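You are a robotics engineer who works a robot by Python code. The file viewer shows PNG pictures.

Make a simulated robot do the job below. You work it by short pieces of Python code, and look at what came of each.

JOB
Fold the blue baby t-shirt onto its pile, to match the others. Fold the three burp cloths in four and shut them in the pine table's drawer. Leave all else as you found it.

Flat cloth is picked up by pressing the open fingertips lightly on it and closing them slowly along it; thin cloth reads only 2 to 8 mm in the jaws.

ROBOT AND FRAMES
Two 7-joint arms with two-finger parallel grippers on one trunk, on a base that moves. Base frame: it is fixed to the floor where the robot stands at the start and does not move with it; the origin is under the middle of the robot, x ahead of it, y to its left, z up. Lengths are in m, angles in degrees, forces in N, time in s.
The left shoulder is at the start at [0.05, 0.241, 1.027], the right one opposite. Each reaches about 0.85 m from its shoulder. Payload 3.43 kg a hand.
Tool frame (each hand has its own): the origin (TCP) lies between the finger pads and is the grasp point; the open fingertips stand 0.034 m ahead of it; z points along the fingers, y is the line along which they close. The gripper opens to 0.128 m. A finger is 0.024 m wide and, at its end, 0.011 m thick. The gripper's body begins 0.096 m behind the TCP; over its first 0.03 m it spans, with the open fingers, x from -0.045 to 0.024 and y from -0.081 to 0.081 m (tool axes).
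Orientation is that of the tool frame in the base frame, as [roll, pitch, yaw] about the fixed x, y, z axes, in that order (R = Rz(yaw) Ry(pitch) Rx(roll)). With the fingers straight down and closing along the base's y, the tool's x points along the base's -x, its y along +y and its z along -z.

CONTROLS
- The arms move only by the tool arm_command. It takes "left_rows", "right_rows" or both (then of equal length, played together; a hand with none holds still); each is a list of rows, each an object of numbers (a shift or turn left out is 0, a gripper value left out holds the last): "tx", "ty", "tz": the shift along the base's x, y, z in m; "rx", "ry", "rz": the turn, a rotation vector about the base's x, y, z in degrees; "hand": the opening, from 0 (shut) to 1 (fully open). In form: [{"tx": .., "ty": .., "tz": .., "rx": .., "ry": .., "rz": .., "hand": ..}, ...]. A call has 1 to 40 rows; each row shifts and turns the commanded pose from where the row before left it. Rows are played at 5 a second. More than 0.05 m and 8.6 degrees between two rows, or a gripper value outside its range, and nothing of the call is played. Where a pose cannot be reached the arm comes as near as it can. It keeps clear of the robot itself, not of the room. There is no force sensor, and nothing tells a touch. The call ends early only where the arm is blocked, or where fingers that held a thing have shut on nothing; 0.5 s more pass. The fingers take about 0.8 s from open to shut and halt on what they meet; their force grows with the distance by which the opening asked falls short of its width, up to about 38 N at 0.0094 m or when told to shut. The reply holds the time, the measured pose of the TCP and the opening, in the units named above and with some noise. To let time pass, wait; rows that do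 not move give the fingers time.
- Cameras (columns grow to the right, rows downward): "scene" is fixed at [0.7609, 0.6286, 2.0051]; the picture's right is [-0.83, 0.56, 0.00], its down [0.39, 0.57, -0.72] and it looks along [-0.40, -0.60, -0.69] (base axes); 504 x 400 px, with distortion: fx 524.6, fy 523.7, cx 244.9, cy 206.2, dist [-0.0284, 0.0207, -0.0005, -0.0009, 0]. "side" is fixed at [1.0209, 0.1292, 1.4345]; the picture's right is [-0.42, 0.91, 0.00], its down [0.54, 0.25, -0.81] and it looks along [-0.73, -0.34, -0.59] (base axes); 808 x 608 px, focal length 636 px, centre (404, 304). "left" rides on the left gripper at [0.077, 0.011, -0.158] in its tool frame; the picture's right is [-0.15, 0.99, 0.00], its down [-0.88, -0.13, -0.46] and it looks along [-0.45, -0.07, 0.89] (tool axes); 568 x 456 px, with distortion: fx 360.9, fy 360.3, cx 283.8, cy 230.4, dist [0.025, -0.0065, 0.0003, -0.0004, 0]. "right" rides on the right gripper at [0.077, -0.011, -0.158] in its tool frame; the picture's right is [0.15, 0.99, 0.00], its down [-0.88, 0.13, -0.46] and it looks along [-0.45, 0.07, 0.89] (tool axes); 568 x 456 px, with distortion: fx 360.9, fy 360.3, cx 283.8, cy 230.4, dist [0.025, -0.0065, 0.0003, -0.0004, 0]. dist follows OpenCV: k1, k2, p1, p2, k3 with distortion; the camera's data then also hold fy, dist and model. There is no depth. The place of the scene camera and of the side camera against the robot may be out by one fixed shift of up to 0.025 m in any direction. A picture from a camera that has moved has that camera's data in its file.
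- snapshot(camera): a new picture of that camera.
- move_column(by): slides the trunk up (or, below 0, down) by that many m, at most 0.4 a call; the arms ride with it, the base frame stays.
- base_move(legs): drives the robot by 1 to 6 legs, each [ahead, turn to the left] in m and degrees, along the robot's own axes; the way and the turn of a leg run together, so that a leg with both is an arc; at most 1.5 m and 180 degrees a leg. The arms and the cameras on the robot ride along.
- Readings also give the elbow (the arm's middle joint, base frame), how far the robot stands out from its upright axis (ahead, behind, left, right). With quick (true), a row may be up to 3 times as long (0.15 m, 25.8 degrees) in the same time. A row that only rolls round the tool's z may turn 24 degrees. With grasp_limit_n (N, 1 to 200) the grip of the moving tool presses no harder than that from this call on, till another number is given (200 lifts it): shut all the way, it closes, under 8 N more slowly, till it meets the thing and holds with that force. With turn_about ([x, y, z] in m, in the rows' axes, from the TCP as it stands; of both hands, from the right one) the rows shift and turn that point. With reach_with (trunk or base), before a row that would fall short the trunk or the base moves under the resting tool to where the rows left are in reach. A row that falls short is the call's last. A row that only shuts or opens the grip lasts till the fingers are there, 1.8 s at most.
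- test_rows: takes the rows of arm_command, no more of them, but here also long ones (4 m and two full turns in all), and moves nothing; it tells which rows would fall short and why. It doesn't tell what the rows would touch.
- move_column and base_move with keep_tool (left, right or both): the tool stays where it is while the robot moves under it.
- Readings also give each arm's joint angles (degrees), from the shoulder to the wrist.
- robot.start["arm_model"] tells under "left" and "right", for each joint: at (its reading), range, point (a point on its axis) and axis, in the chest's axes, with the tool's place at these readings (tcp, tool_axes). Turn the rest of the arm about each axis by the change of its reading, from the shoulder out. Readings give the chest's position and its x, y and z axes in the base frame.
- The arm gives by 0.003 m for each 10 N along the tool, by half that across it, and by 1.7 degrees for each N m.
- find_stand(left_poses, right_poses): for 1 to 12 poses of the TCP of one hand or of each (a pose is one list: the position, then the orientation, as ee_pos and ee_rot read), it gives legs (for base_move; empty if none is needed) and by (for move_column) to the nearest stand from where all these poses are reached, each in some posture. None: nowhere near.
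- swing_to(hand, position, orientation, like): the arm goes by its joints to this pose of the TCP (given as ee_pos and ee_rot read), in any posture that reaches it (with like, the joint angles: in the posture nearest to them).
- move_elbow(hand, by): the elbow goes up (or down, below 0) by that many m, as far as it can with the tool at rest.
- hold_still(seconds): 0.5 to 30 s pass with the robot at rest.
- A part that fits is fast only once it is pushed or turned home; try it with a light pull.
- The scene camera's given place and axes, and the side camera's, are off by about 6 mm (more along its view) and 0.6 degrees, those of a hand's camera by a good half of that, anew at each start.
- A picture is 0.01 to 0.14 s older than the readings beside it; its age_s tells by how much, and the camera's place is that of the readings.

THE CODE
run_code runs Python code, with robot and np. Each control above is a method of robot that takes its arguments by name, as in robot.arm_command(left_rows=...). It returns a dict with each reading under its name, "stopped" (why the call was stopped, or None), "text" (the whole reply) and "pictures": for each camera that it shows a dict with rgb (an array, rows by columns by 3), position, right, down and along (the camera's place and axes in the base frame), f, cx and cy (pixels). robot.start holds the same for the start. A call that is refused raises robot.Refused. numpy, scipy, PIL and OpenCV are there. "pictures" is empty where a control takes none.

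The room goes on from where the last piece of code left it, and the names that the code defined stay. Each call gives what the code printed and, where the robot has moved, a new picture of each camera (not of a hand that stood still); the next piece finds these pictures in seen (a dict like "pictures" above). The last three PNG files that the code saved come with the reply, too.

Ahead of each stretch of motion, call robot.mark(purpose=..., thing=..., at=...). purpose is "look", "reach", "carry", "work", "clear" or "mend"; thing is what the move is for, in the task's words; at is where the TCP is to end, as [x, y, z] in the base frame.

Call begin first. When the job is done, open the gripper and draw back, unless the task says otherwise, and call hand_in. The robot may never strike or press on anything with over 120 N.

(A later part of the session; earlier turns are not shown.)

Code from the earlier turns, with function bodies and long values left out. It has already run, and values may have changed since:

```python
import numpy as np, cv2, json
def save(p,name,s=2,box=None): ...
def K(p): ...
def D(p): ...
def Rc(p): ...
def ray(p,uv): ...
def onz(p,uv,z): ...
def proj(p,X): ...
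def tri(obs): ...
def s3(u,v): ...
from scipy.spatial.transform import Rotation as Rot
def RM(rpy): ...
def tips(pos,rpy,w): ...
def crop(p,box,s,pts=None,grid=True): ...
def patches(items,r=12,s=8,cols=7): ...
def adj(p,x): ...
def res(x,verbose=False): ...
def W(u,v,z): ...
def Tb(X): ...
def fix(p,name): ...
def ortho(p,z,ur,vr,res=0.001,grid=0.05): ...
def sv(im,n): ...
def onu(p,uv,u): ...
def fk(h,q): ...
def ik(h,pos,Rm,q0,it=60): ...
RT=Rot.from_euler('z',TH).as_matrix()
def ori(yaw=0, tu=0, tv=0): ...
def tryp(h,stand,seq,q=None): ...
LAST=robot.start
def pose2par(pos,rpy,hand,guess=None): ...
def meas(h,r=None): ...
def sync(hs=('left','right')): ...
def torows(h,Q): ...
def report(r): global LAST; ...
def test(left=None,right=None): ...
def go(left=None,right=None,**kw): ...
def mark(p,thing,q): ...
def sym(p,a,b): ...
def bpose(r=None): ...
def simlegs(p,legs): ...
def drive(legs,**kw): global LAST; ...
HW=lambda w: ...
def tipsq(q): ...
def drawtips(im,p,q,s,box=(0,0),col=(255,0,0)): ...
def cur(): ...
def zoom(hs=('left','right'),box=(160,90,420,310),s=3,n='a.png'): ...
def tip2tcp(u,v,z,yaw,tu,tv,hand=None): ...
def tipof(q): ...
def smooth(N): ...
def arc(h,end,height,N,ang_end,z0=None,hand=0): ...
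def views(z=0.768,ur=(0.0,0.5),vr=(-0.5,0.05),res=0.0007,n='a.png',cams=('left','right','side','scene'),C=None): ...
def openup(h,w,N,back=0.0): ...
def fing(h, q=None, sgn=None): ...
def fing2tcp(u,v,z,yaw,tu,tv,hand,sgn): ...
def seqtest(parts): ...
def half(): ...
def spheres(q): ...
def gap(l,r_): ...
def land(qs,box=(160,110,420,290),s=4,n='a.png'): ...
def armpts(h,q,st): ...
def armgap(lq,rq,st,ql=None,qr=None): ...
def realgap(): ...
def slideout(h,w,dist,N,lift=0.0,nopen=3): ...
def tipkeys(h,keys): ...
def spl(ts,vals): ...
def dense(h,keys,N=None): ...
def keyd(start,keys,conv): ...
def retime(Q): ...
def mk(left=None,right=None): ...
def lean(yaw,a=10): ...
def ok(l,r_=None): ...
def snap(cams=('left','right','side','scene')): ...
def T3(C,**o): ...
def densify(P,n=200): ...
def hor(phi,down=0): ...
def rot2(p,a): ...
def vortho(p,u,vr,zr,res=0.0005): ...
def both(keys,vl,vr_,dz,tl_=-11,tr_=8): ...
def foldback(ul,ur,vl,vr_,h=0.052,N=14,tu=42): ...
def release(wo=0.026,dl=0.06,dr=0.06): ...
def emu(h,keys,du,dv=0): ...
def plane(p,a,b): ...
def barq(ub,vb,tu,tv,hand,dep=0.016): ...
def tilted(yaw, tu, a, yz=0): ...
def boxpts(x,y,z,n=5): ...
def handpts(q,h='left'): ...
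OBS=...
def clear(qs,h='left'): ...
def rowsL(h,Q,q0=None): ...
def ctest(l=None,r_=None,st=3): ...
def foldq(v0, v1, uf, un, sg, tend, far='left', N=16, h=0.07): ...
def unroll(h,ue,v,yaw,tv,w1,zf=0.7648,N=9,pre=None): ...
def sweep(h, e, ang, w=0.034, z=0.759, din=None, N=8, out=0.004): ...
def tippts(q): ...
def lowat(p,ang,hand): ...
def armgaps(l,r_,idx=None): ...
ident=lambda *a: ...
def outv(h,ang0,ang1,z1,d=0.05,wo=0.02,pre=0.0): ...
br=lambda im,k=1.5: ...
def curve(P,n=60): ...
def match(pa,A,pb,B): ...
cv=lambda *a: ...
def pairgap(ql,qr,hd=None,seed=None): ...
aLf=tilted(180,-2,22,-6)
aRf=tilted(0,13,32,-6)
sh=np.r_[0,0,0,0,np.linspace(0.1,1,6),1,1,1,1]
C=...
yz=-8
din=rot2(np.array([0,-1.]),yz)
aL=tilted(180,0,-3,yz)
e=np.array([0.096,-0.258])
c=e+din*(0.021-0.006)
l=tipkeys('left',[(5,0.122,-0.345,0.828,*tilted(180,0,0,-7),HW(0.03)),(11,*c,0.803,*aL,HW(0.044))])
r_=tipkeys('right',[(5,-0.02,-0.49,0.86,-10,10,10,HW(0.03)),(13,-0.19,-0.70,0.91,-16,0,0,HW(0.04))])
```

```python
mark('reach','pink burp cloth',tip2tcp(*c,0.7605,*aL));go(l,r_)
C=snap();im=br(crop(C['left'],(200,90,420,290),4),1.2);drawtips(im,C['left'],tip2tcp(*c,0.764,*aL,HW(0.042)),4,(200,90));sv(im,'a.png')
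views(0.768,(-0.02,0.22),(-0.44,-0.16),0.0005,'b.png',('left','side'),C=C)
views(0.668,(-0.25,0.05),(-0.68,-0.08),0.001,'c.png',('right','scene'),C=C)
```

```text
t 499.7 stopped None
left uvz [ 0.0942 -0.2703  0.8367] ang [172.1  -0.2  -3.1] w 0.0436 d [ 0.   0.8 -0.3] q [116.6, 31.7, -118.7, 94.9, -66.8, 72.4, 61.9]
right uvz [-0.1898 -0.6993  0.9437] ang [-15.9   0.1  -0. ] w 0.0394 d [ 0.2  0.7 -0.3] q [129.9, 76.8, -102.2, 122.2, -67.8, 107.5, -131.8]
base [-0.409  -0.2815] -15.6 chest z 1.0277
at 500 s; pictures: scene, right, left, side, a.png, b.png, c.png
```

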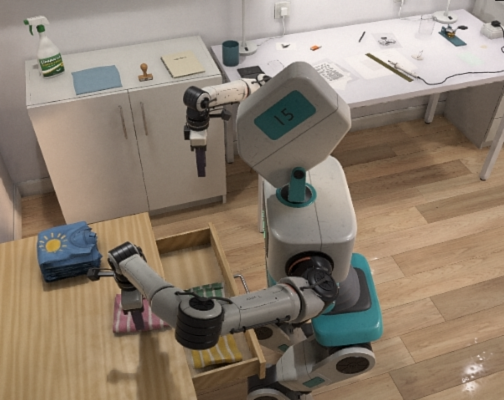

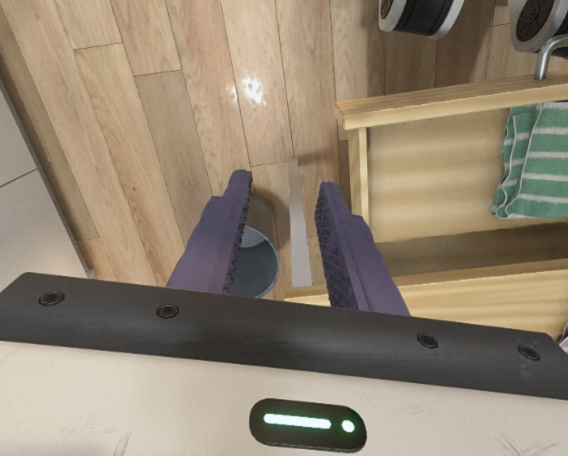

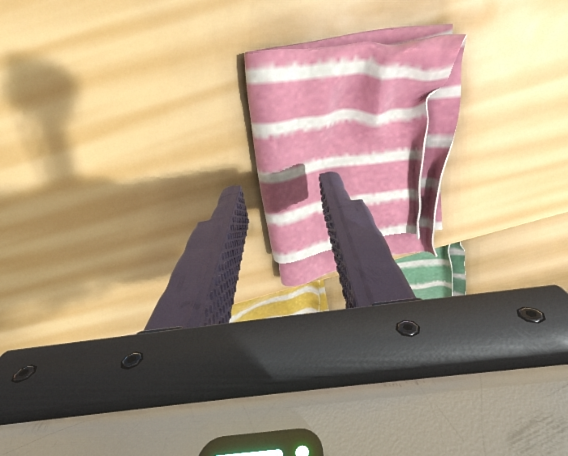

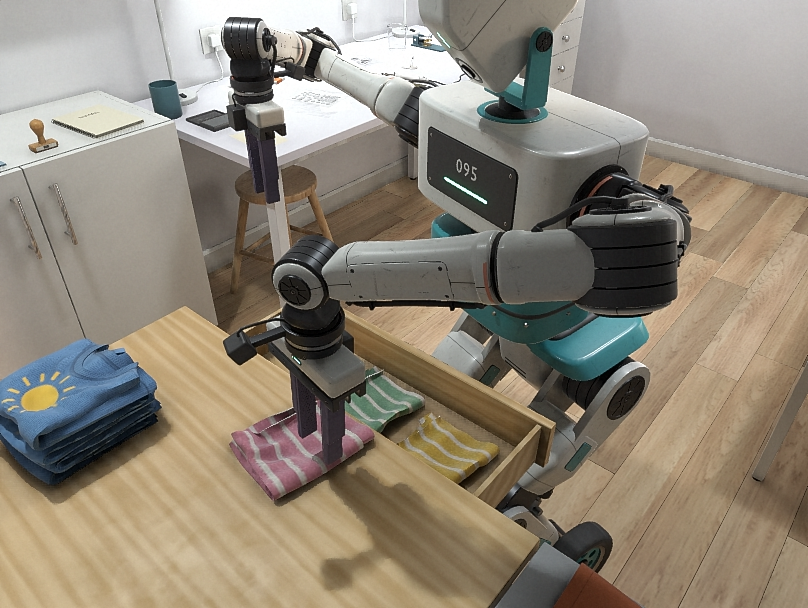

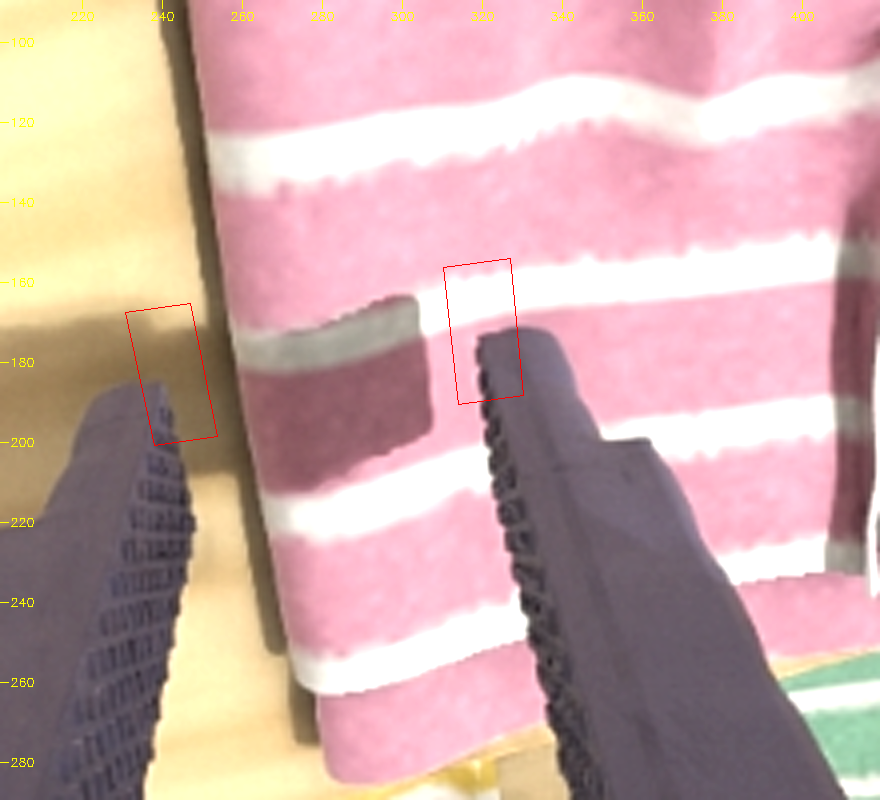

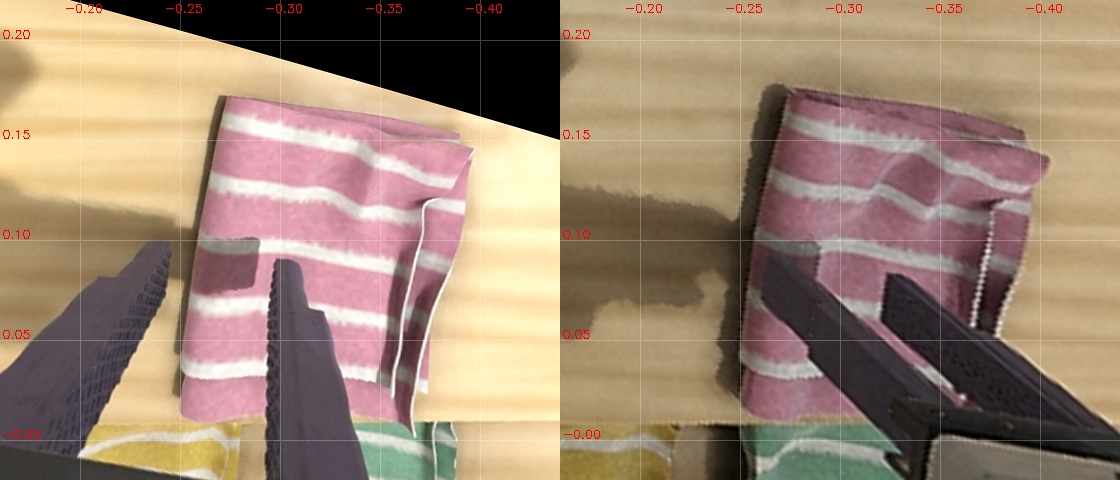

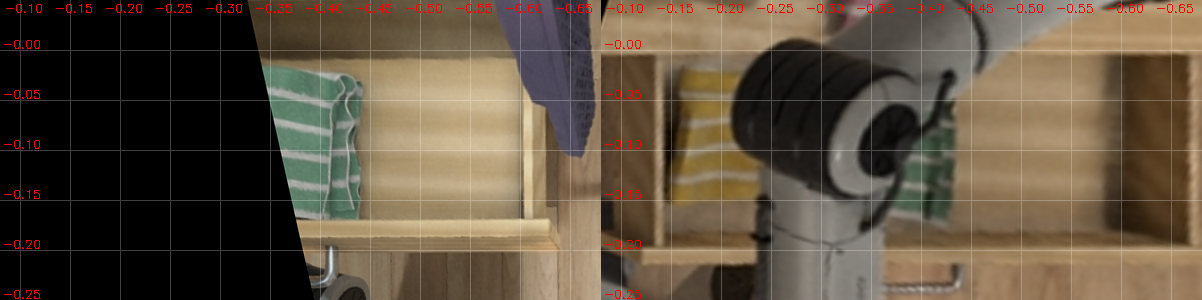

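```python
w=0.042;e=np.array([0.096,-0.2585]);c=e+din*(w/2-0.006);c2=c+din*(w-0.004)/2
a=tipkeys('left',[(3,*c,0.775,*aL,HW(w)),(5,*c,0.7605,*aL,HW(w))]);N=9
l=np.vstack([a,a[-1],[tip2tcp(*(c+(c2-c)*k/N),0.7605,*aL,HW(w)*(1-k/N)) for k in range(1,N+1)]]);l=np.vstack([l,l[-1]])
if ok(l,None):
    mark('reach','pink burp cloth',l[-1]);go(l,None)
    C=snap();sv(np.hstack([br(crop(C['left'],(200,20,480,300),2),1.1),br(crop(C['side'],(230,380,390,520),4),1.2)]),'a.png')
```

```text
every row is in reach
t 503.1 stopped None
left uvz [ 0.0916 -0.2901  0.7961] ang [172.2  -0.2  -3.3] w 0.0066 d [0.1 0.3 1.6] q [112.8, 27.8, -120.8, 93.8, -68.7, 67.2, 64.3]
right uvz [-0.1901 -0.6995  0.9438] ang [-15.9   0.1  -0. ] w 0.0394 d [-0.1  0.5 -0.2] q [129.9, 76.7, -102.1, 122.0, -67.7, 107.6, -131.8]
base [-0.409  -0.2815] -15.6 chest z 1.0268
at 503 s; pictures: scene, left, side, a.png
```

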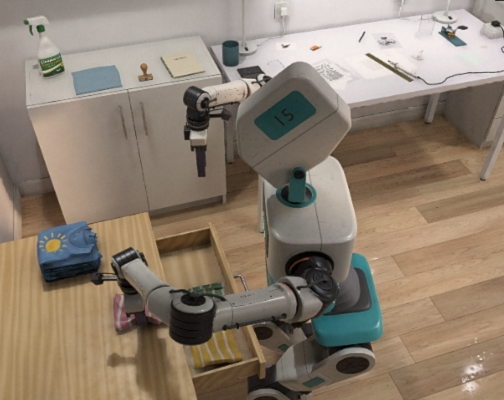

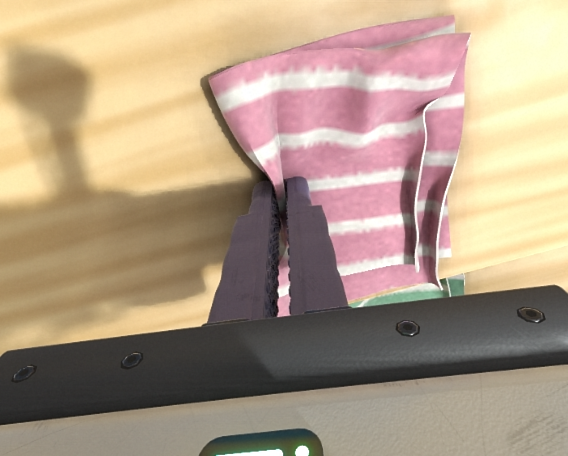

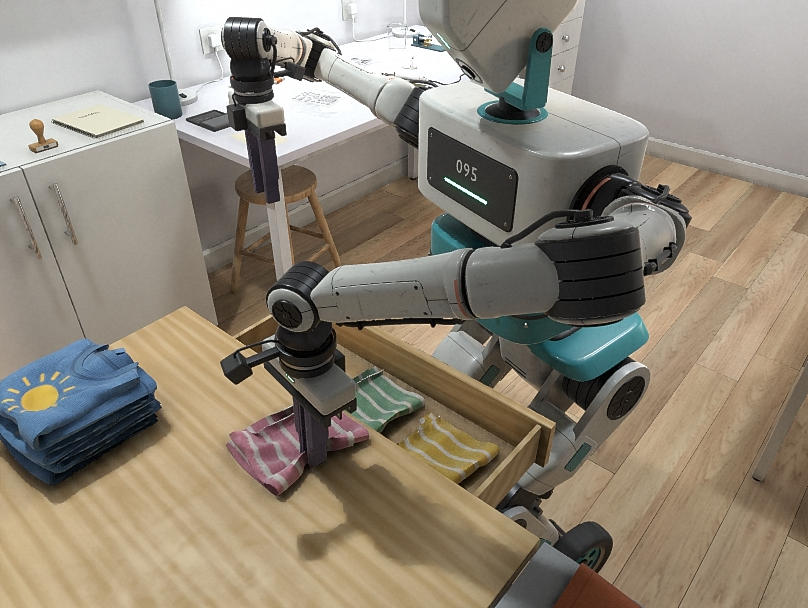

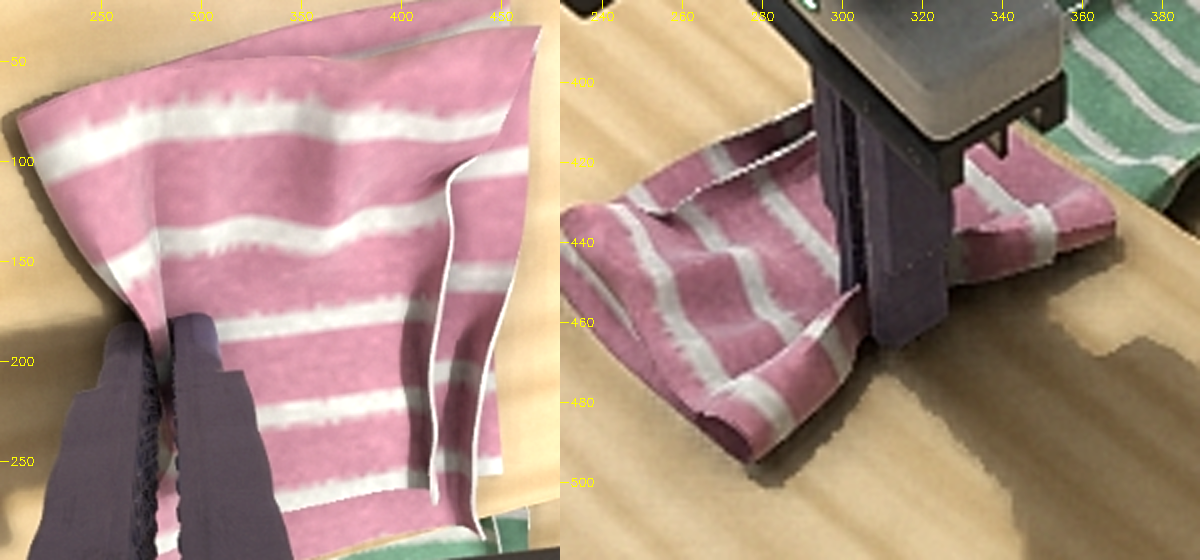

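```python
A=lambda a,yz=0:tilted(180,0,a,yz)
l=tipkeys('left',[(4,0.089,-0.302,0.80,*A(-20,-8),0),(8,0.074,-0.333,0.862,*A(-41,-6),0),(13,0.005,-0.425,0.892,*A(-55,-3),0),(18,-0.072,-0.525,0.885,*A(-58),0),(22,-0.092,-0.558,0.855,*A(-58),0)])
print(armgaps(l,None),clear(l))
if ok(l,None):
    mark('carry','pink burp cloth',tip2tcp(-0.092,-0.485,0.68,*A(-22)));go(l,None)
```

```text
[0.364 0.38  0.384 0.331 0.26  0.184 0.145 0.136] {'table': (0.007, 0), 'front': (0.13, 21), 'wl': (0.188, 0), 'wr': (0.131, 21), 'floor': (0.105, 0), 'pile': (0.153, 0)}
every row is in reach
t 508.0 stopped None
left uvz [-0.0918 -0.5289  0.873 ] ang [179.8  -0.2 -58.1] w 0.0037 d [ 0.2  0.3 -0. ] q [138.9, -5.4, -140.8, 120.5, -44.8, -27.3, 90.0]
right uvz [-0.19   -0.6995  0.9435] ang [-15.9   0.1  -0. ] w 0.0394 d [-0.   0.5 -0.5] q [129.9, 76.7, -102.1, 122.0, -67.7, 107.6, -131.8]
base [-0.409  -0.2815] -15.6 chest z 1.0267
at 508 s; pictures: scene, left, side
```

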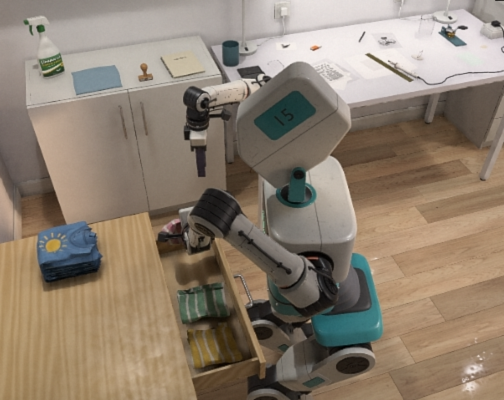

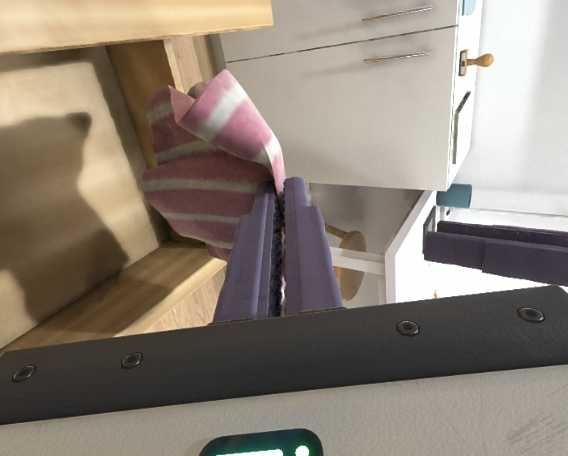

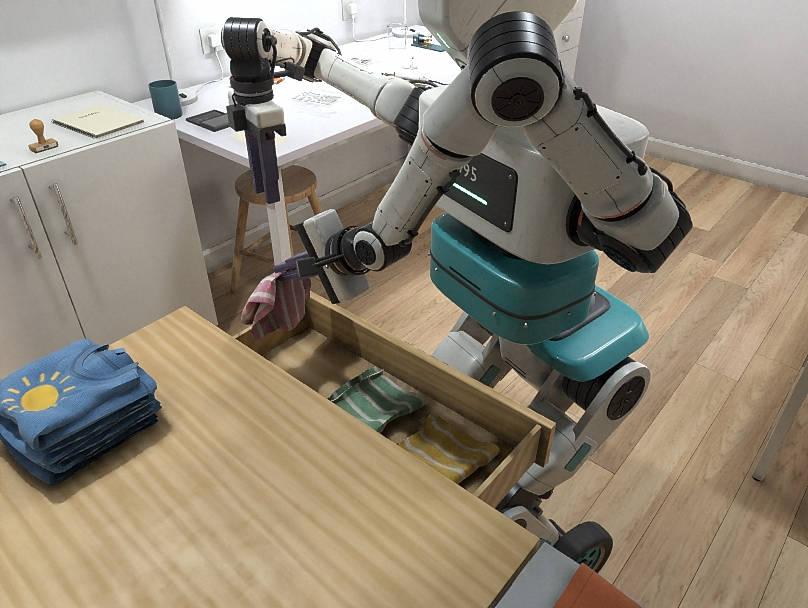

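```python
C=snap();sv(br(crop(C['side'],(230,200,420,380),5),1.25),'a.png');sv(np.hstack([C['left']['rgb'],C['right']['rgb']]),'b.png');sv(br(crop(C['scene'],(140,190,240,300),8),1.3),'c.png')
```

```text
at 508 s; pictures: a.png, b.png, c.png
```

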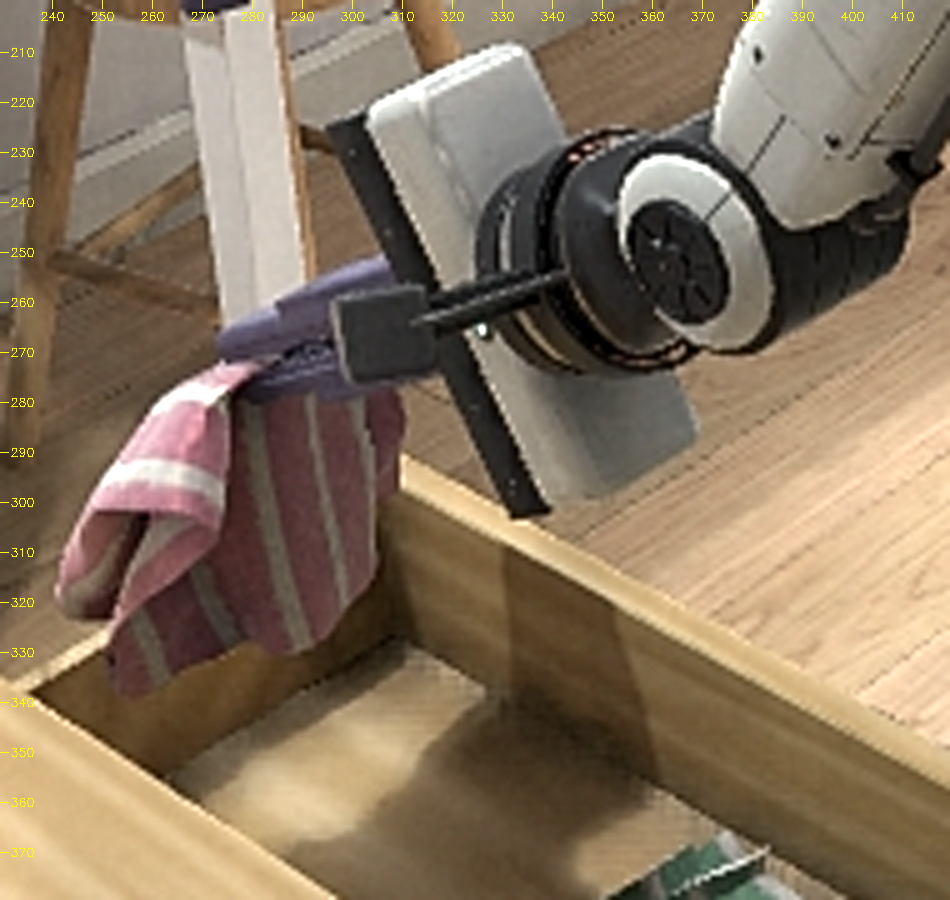

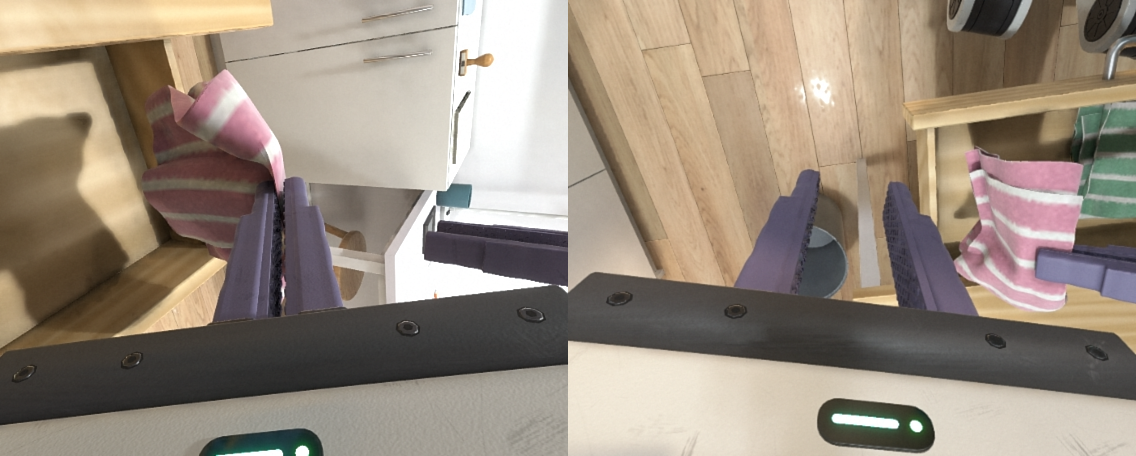

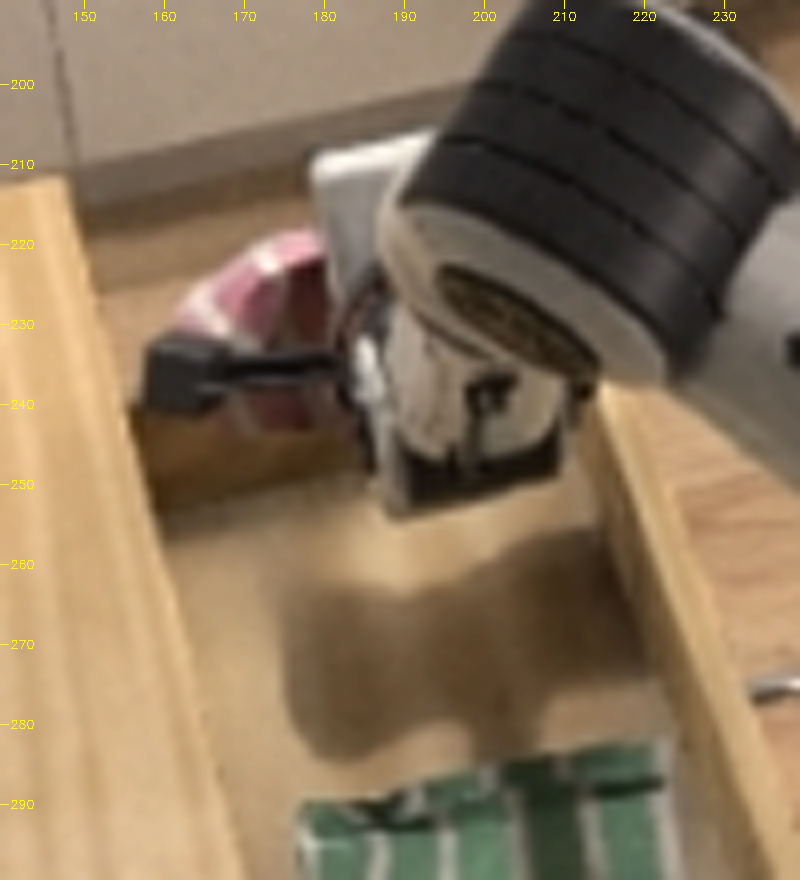

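```python
sv(br(crop(C['right'],(370,130,520,320),5),1.1),'a.png');sv(br(crop(C['left'],(130,55,300,275),4),1.4),'b.png')
```

```text
at 508 s; pictures: a.png, b.png
```

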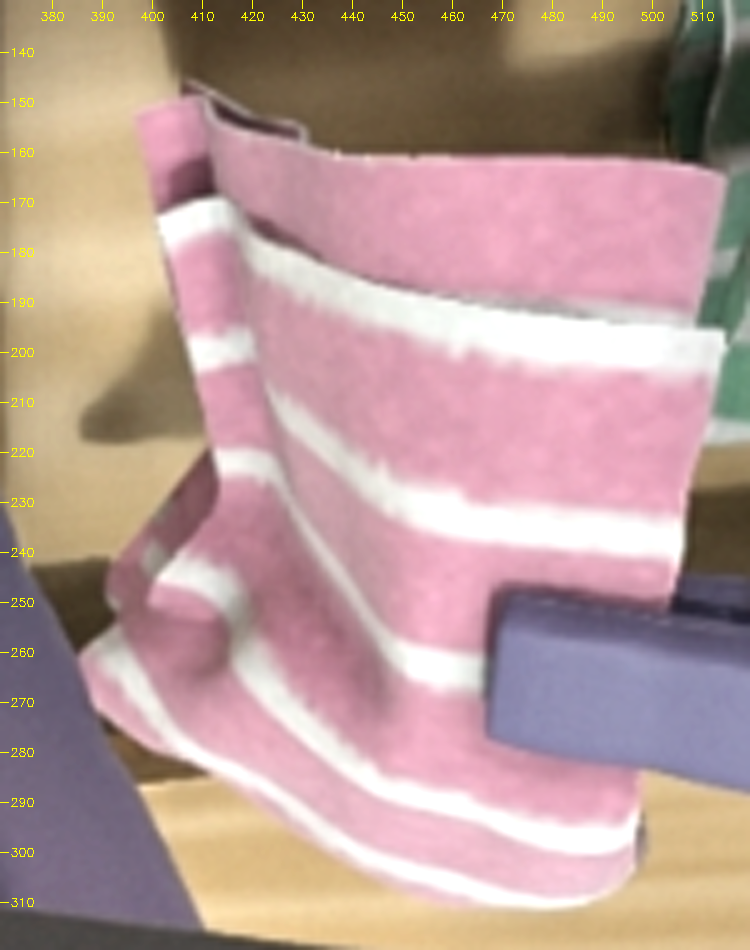

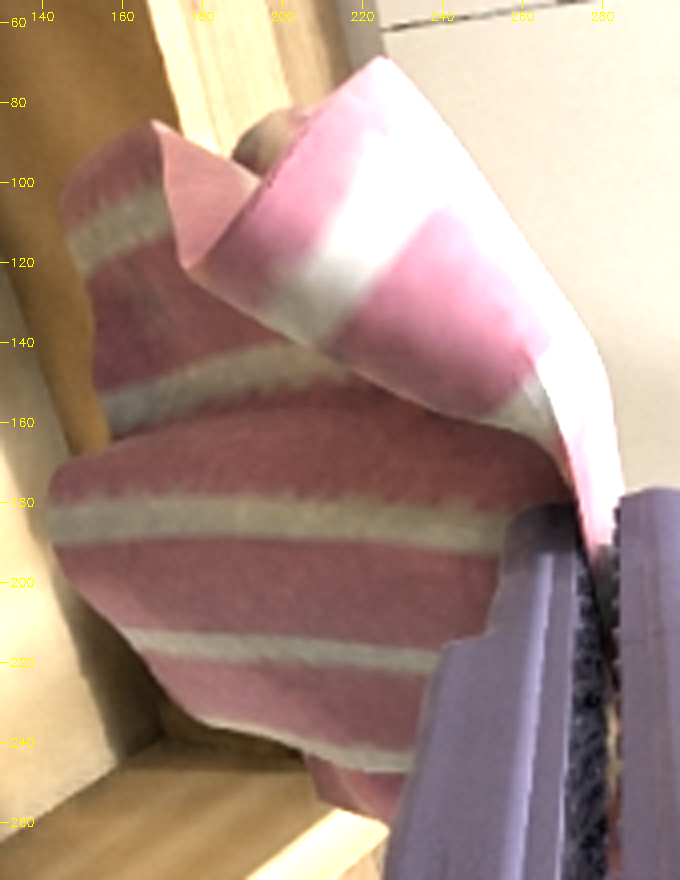

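```python
print('mid bottom',T3(C,side=(289.5,329.5),left=(142,185)))
print('far bottom',T3(C,side=(261,336.5),left=(147,118)))
print('far bottom2',T3(C,side=(254,339),left=(145,104)))
print('near bottom',T3(C,side=(304,314),left=(180,234)))
print('far fold corner',T3(C,side=(274,307),left=(176,122)))
print('far top',T3(C,side=(248,302),left=(225,69)))
for nm,uv in(('nearfold',(514,165)),('nearfree',(397,153)),('farfree',(386,262))):
    o,dd=ray(C['right'],uv);o=Tb(o);dd=RT.T@dd
    print(nm,[(o+dd*(z-o[2])/dd[2]).round(3) for z in(0.77,0.79,0.81,0.85)])
print(T3(C,side=(241,319),right=(386,262)))
print(T3(C,side=(309.5,280),right=(514,165)))
```

```text
mid bottom (array([-0.089 , -0.5505,  0.7375]), [0.0011, 0.0011])
far bottom (array([-0.0461, -0.5747,  0.7353]), [0.0004, 0.0004])
far bottom2 (array([-0.0368, -0.5812,  0.7312]), [0.0008, 0.0008])
near bottom (array([-0.1474, -0.5789,  0.724 ]), [0.0012, 0.0012])
far fold corner (array([-0.0375, -0.5145,  0.8327]), [0.0015, 0.0015])
far top (array([-0.02  , -0.5564,  0.8322]), [0.001, 0.001])
nearfold [array([-0.137, -0.485,  0.77 ]), array([-0.145, -0.497,  0.79 ]), array([-0.153, -0.509,  0.81 ]), array([-0.168, -0.533,  0.85 ])]
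nearfree [array([-0.163, -0.595,  0.77 ]), array([-0.17 , -0.601,  0.79 ]), array([-0.176, -0.606,  0.81 ]), array([-0.188, -0.617,  0.85 ])]
farfree [array([-0.042, -0.605,  0.77 ]), array([-0.056, -0.61 ,  0.79 ]), array([-0.069, -0.615,  0.81 ]), array([-0.096, -0.625,  0.85 ])]
(array([-0.0357, -0.6049,  0.7635]), [0.0026, 0.0026])
(array([-0.1468, -0.5277,  0.8248]), [0.0152, 0.0152])
at 508 s; pictures: none, as the robot has not moved
```

```python
print(T3(C,side=(289.5,329.5),left=(142,185),scene=(178.5,243.5)))
uu=-0.090
l=tipkeys('left',[(2,uu,-0.548,0.836,*A(-58),0),(5,uu,-0.552,0.802,*A(-58),0),(8,uu,-0.578,0.786,*A(-58),0),(11,uu,-0.570,0.764,*A(-57),0),(14,uu,-0.540,0.744,*A(-52),0),(17,uu,-0.510,0.721,*A(-42),0),(20,uu,-0.491,0.698,*A(-31),0),(23,uu,-0.482,0.680,*A(-22),0)])
print(ok(l,None),armgaps(l,None),clear(l))
print(np.array([tipof(a) for a in l]).round(3))
```

```text
(array([-0.0714, -0.5296,  0.7679]), [0.0082, 0.0067, 0.0082])
every row is in reach
True [0.152 0.166 0.159 0.175 0.194 0.2   0.194 0.186 0.186] {'table': (0.066, 13), 'front': (0.054, 13), 'wl': (0.227, 17), 'wr': (0.052, 10), 'floor': (0.014, 22), 'pile': (0.158, 22)}
[[-0.091 -0.552  0.847]
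 [-0.09  -0.548  0.836]
 [-0.09  -0.549  0.824]
 [-0.09  -0.55   0.812]
 [-0.09  -0.552  0.802]
 [-0.09  -0.56   0.796]
 [-0.09  -0.572  0.791]
 [-0.09  -0.578  0.786]
 [-0.09  -0.577  0.779]
 [-0.09  -0.574  0.771]
 [-0.09  -0.57   0.764]
 [-0.09  -0.563  0.757]
 [-0.09  -0.551  0.751]
 [-0.09  -0.54   0.744]
 [-0.09  -0.53   0.737]
 [-0.09  -0.519  0.729]
 [-0.09  -0.51   0.721]
 [-0.09  -0.503  0.713]
 [-0.09  -0.496  0.705]
 [-0.09  -0.491  0.698]
 [-0.09  -0.487  0.691]
 [-0.09  -0.484  0.684]
 [-0.09  -0.482  0.68 ]]
at 508 s; pictures: scene, side
```

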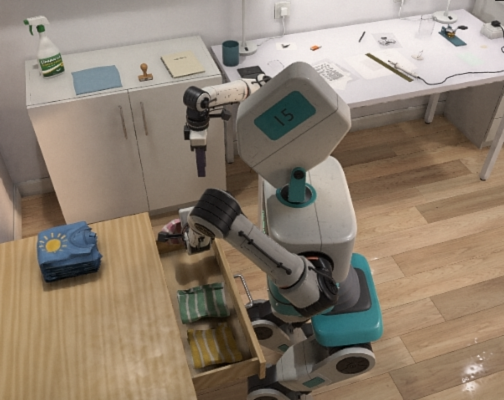

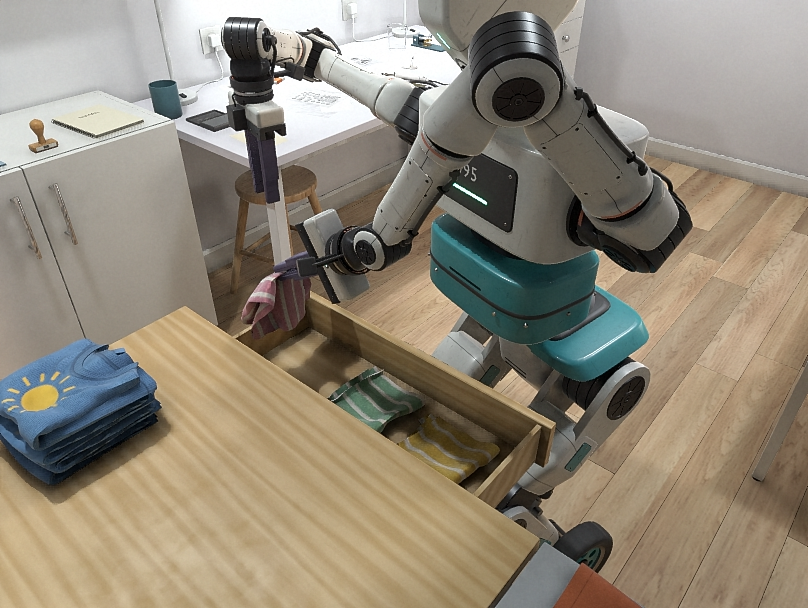

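```python
l=tipkeys('left',[(2,uu,-0.548,0.835,*A(-58),0),(6,uu,-0.550,0.788,*A(-58),0),(10,uu,-0.586,0.774,*A(-58),0)])
print(clear(l))
if ok(l,None):
    go(l,None)
    C=snap();sv(br(crop(C['side'],(230,250,420,420),5),1.35),'a.png');sv(np.hstack([br(crop(C['left'],(100,40,330,290),3),1.4),br(crop(C['right'],(330,90,530,277),4),1.1)[:748].repeat(1,0)[:748]]if False else [br(crop(C['left'],(100,40,330,290),3),1.4),br(crop(C['right'],(320,60,540,310),3),1.1)]),'b.png')
```

```text
{'table': (0.068, 9), 'front': (0.062, 9), 'wl': (0.24, 6), 'wr': (0.047, 9), 'floor': (0.103, 9), 'pile': (0.164, 9)}
every row is in reach
t 510.9 stopped None
left uvz [-0.0895 -0.5568  0.7917] ang [179.8  -0.1 -58. ] w 0.0037 d [ 0.5  0.4 -0.3] q [117.7, -5.5, -138.1, 111.5, -30.3, -26.6, 62.3]
right uvz [-0.1898 -0.6994  0.9437] ang [-15.9   0.1  -0. ] w 0.0394 d [ 0.2  0.6 -0.3] q [129.9, 76.7, -102.1, 122.1, -67.7, 107.6, -131.8]
base [-0.409  -0.2815] -15.6 chest z 1.0271
at 511 s; pictures: scene, left, side, a.png, b.png
```

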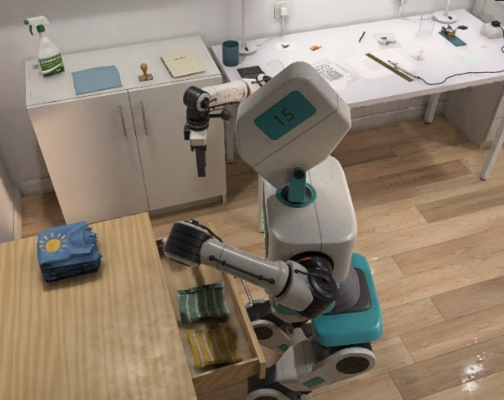

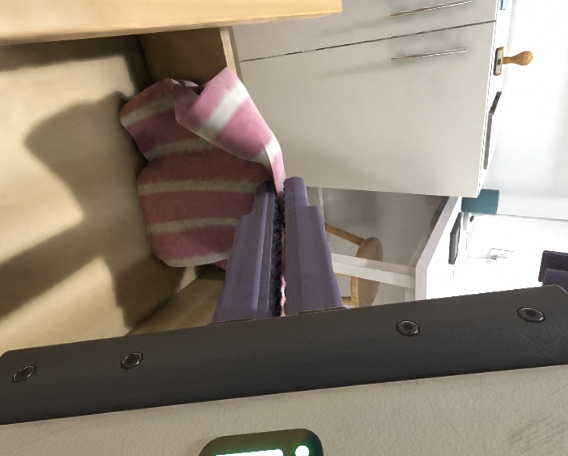

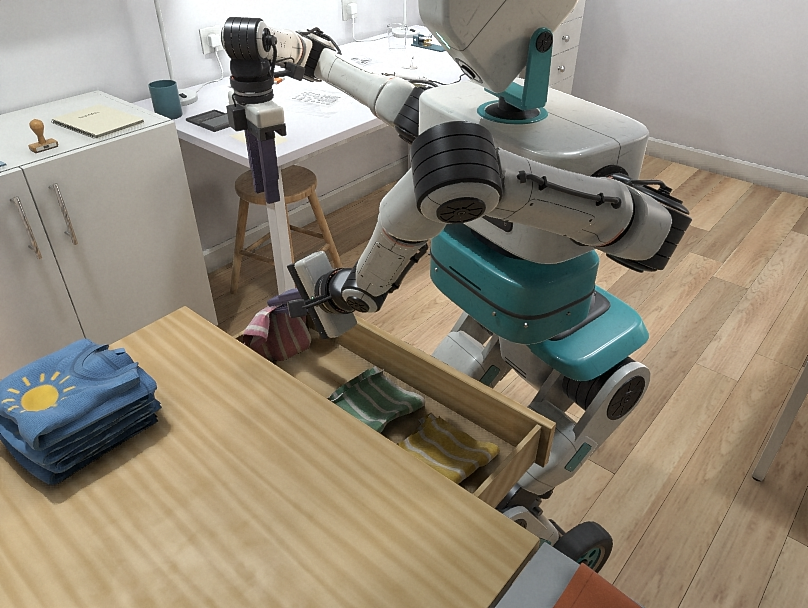

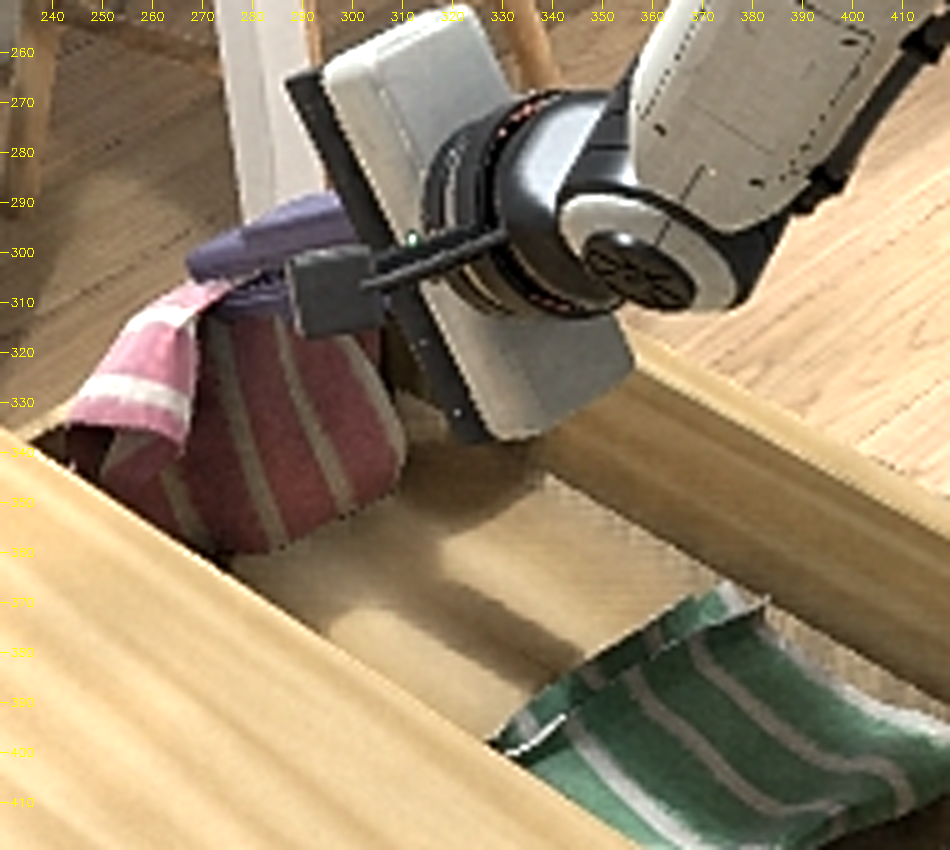

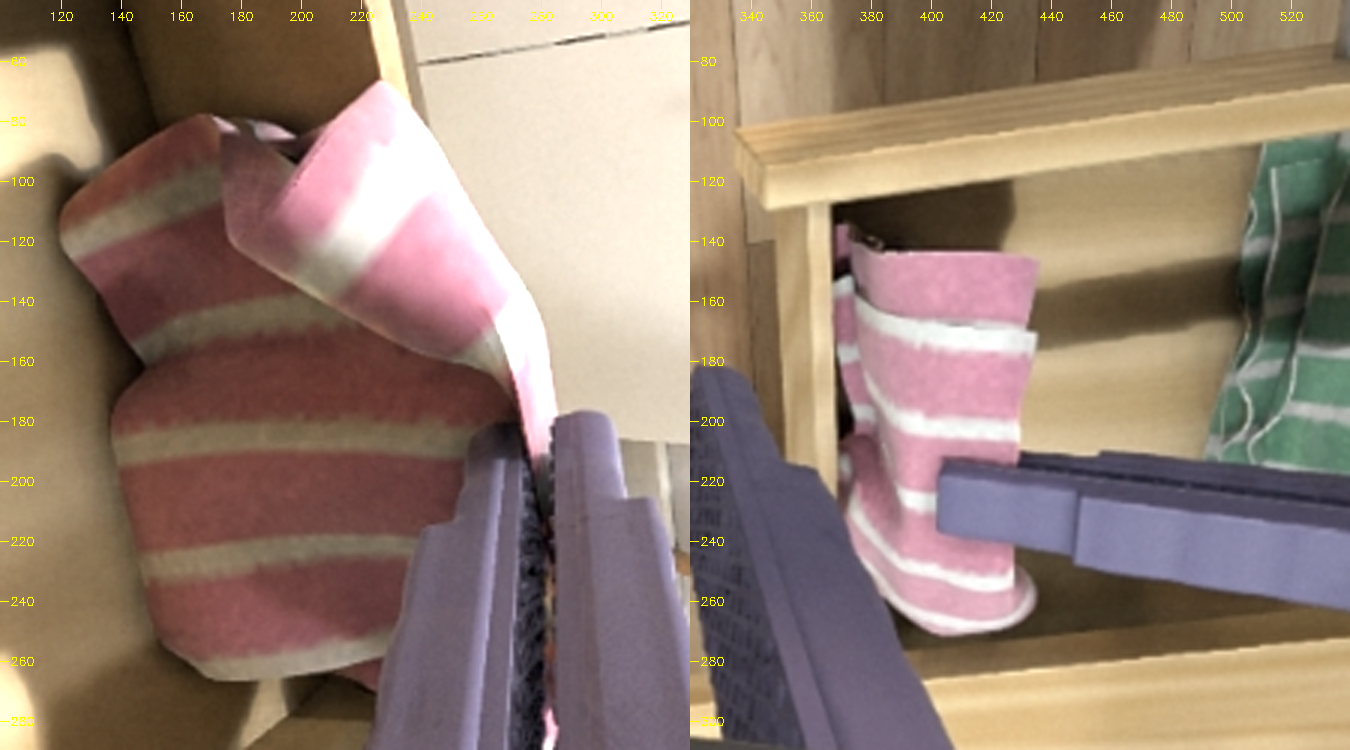

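```python
for a,b in(((284,358.5),(139,190)),((299,352),(149,229)),((310.5,338),(170,264))):
    print(T3(C,side=a,left=b),Tb(onz(C['side'],a,0.665)).round(3),Tb(onz(C['left'],b,0.665)).round(3))
print(Tb(onz(C['left'],(120,120),0.665)).round(3))
```

```text
(array([-0.0874, -0.5743,  0.6581]), [0.0001, 0.0001]) [-0.083 -0.568  0.665] [-0.085 -0.57   0.665]
(array([-0.1219, -0.5747,  0.6513]), [0.0014, 0.0014]) [-0.113 -0.561  0.665] [-0.114 -0.567  0.665]
(array([-0.1473, -0.5688,  0.6715]), [0.0022, 0.0022]) [-0.155 -0.575  0.665] [-0.149 -0.574  0.665]
[-0.038 -0.574  0.665]
at 511 s; pictures: none, as the robot has not moved
```

```python
l=tipkeys('left',[(3,uu,-0.567,0.762,*A(-57),0),(6,uu,-0.535,0.744,*A(-52),0),(9,uu,-0.505,0.721,*A(-42),0),(12,uu,-0.486,0.698,*A(-31),0),(15,uu,-0.477,0.680,*A(-22),0)])
print(clear(l))
if ok(l,None):
    go(l,None)
    C=snap();sv(br(crop(C['side'],(230,280,420,440),5),1.35),'a.png');views(0.668,(-0.22,0.02),(-0.64,-0.36),0.0005,'b.png',('left','right'),C=C)
```

```text
{'table': (0.066, 5), 'front': (0.054, 5), 'wl': (0.223, 9), 'wr': (0.048, 0), 'floor': (0.014, 14), 'pile': (0.159, 14)}
every row is in reach
t 516.5 stopped None
left uvz [-0.0901 -0.464   0.7122] ang [179.9  -0.  -22. ] w 0.0035 d [-0.1  0.3  0.7] q [93.8, 10.4, -110.9, 109.1, 75.4, -50.1, -60.0]
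right uvz [-0.19   -0.6993  0.9443] ang [-15.9   0.1  -0. ] w 0.0394 d [0.  0.7 0.3] q [130.3, 76.4, -101.8, 121.6, -67.2, 108.1, -131.8]
base [-0.409  -0.2815] -15.6 chest z 1.023
at 517 s; pictures: scene, left, side, a.png, b.png
```

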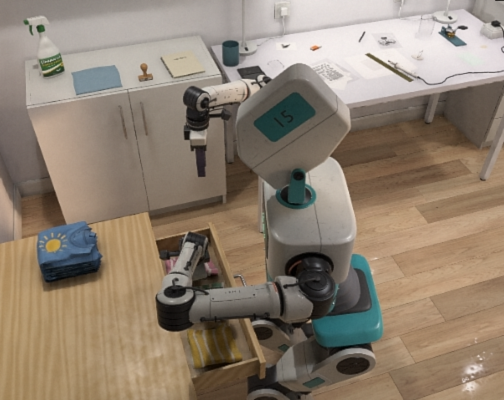

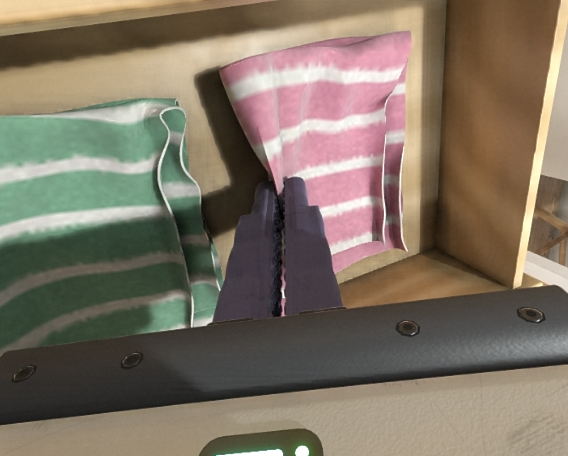

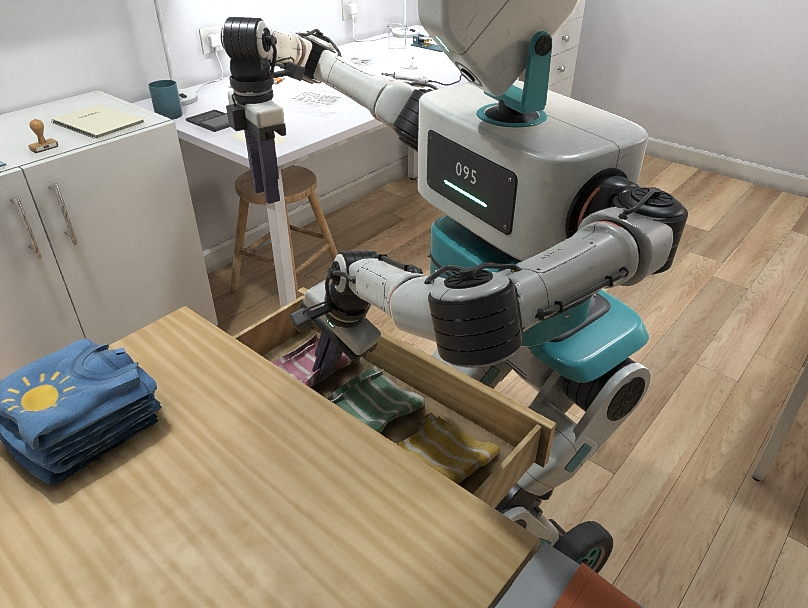

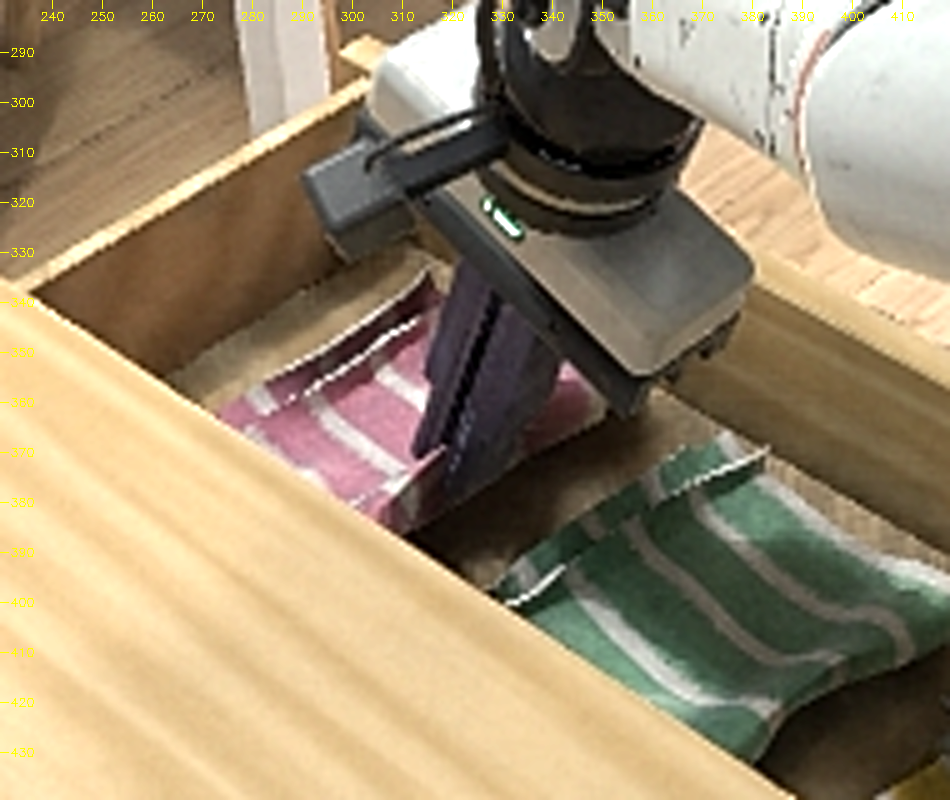

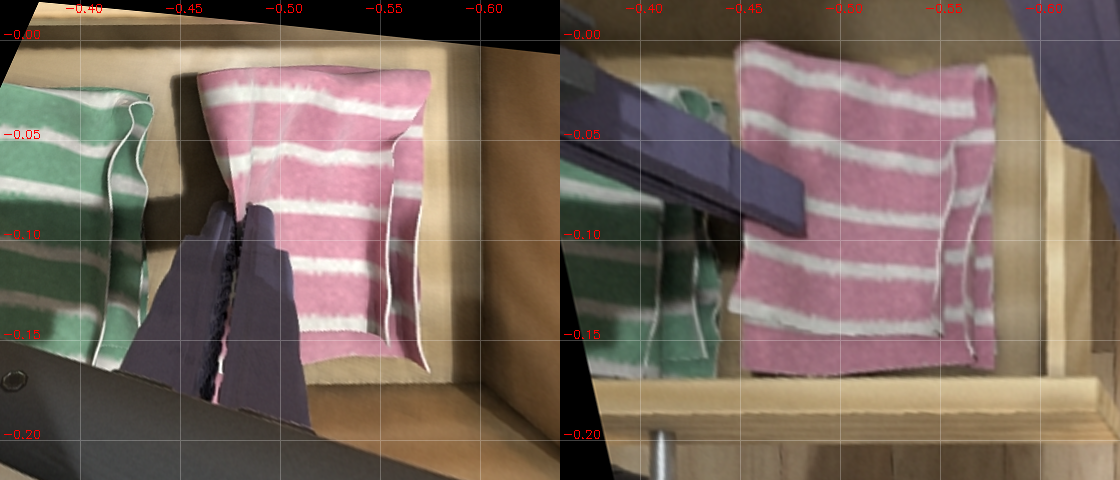

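```python
l=tipkeys('left',[(2,uu,-0.470,0.681,*A(-18),HW(0.018)),(5,uu,-0.462,0.685,*A(-9),HW(0.034)),(7,uu,-0.461,0.705,*A(-7),HW(0.034)),(12,uu-0.005,-0.44,0.80,*A(-6),HW(0.034))])
print(clear(l))
print(test(l,None)['text'])
# posture check with the model
b=bpose();st=(b[0],b[1],b[2],1.023);Rb=RT@Rot.from_euler('z',st[2],degrees=True).as_matrix();c_=W(st[0],st[1],st[3]);qq=LAST['left_joint angles']
for x_ in l:
    qq,e,an,_=ik('left',Rb.T@(W(*x_[:3])-c_),Rb.T@ori(*x_[3:6]),qq,12);print(np.round(qq,0))
print(robot.start['arm_model']['left']['range'])
```

```text
{'table': (0.068, 0), 'front': (0.063, 0), 'wl': (0.242, 0), 'wr': (0.114, 5), 'floor': (0.013, 1), 'pile': (0.154, 4)}
every row is in reach
every row is in reach
[  94.    9. -110.  109.   77.  -52.  -60.]
[  94.    8. -110.  107.   79.  -54.  -61.]
[  94.    7. -109.  106.   82.  -57.  -63.]
[  95.    4. -108.  103.   86.  -61.  -65.]
[  95.    3. -108.  101.   88.  -64.  -66.]
[  95.    2. -107.  100.   89.  -66.  -67.]
[  96.    2. -105.  100.   91.  -68.  -67.]
[  98.    3. -103.  101.   93.  -70.  -67.]
[ 100.    4. -101.  102.   95.  -72.  -67.]
[102.   5. -99. 103.  97. -74. -67.]
[104.   6. -97. 104. 100. -76. -68.]
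[105.   7. -95. 104. 101. -78. -68.]
[[-66.0, 170.0], [-23.0, 147.0], [-147.0, 147.0], [2.0, 144.0], [-164.0, 164.0], [-115.0, 115.0], [-172.0, 172.0]]
at 517 s; pictures: scene, side
```

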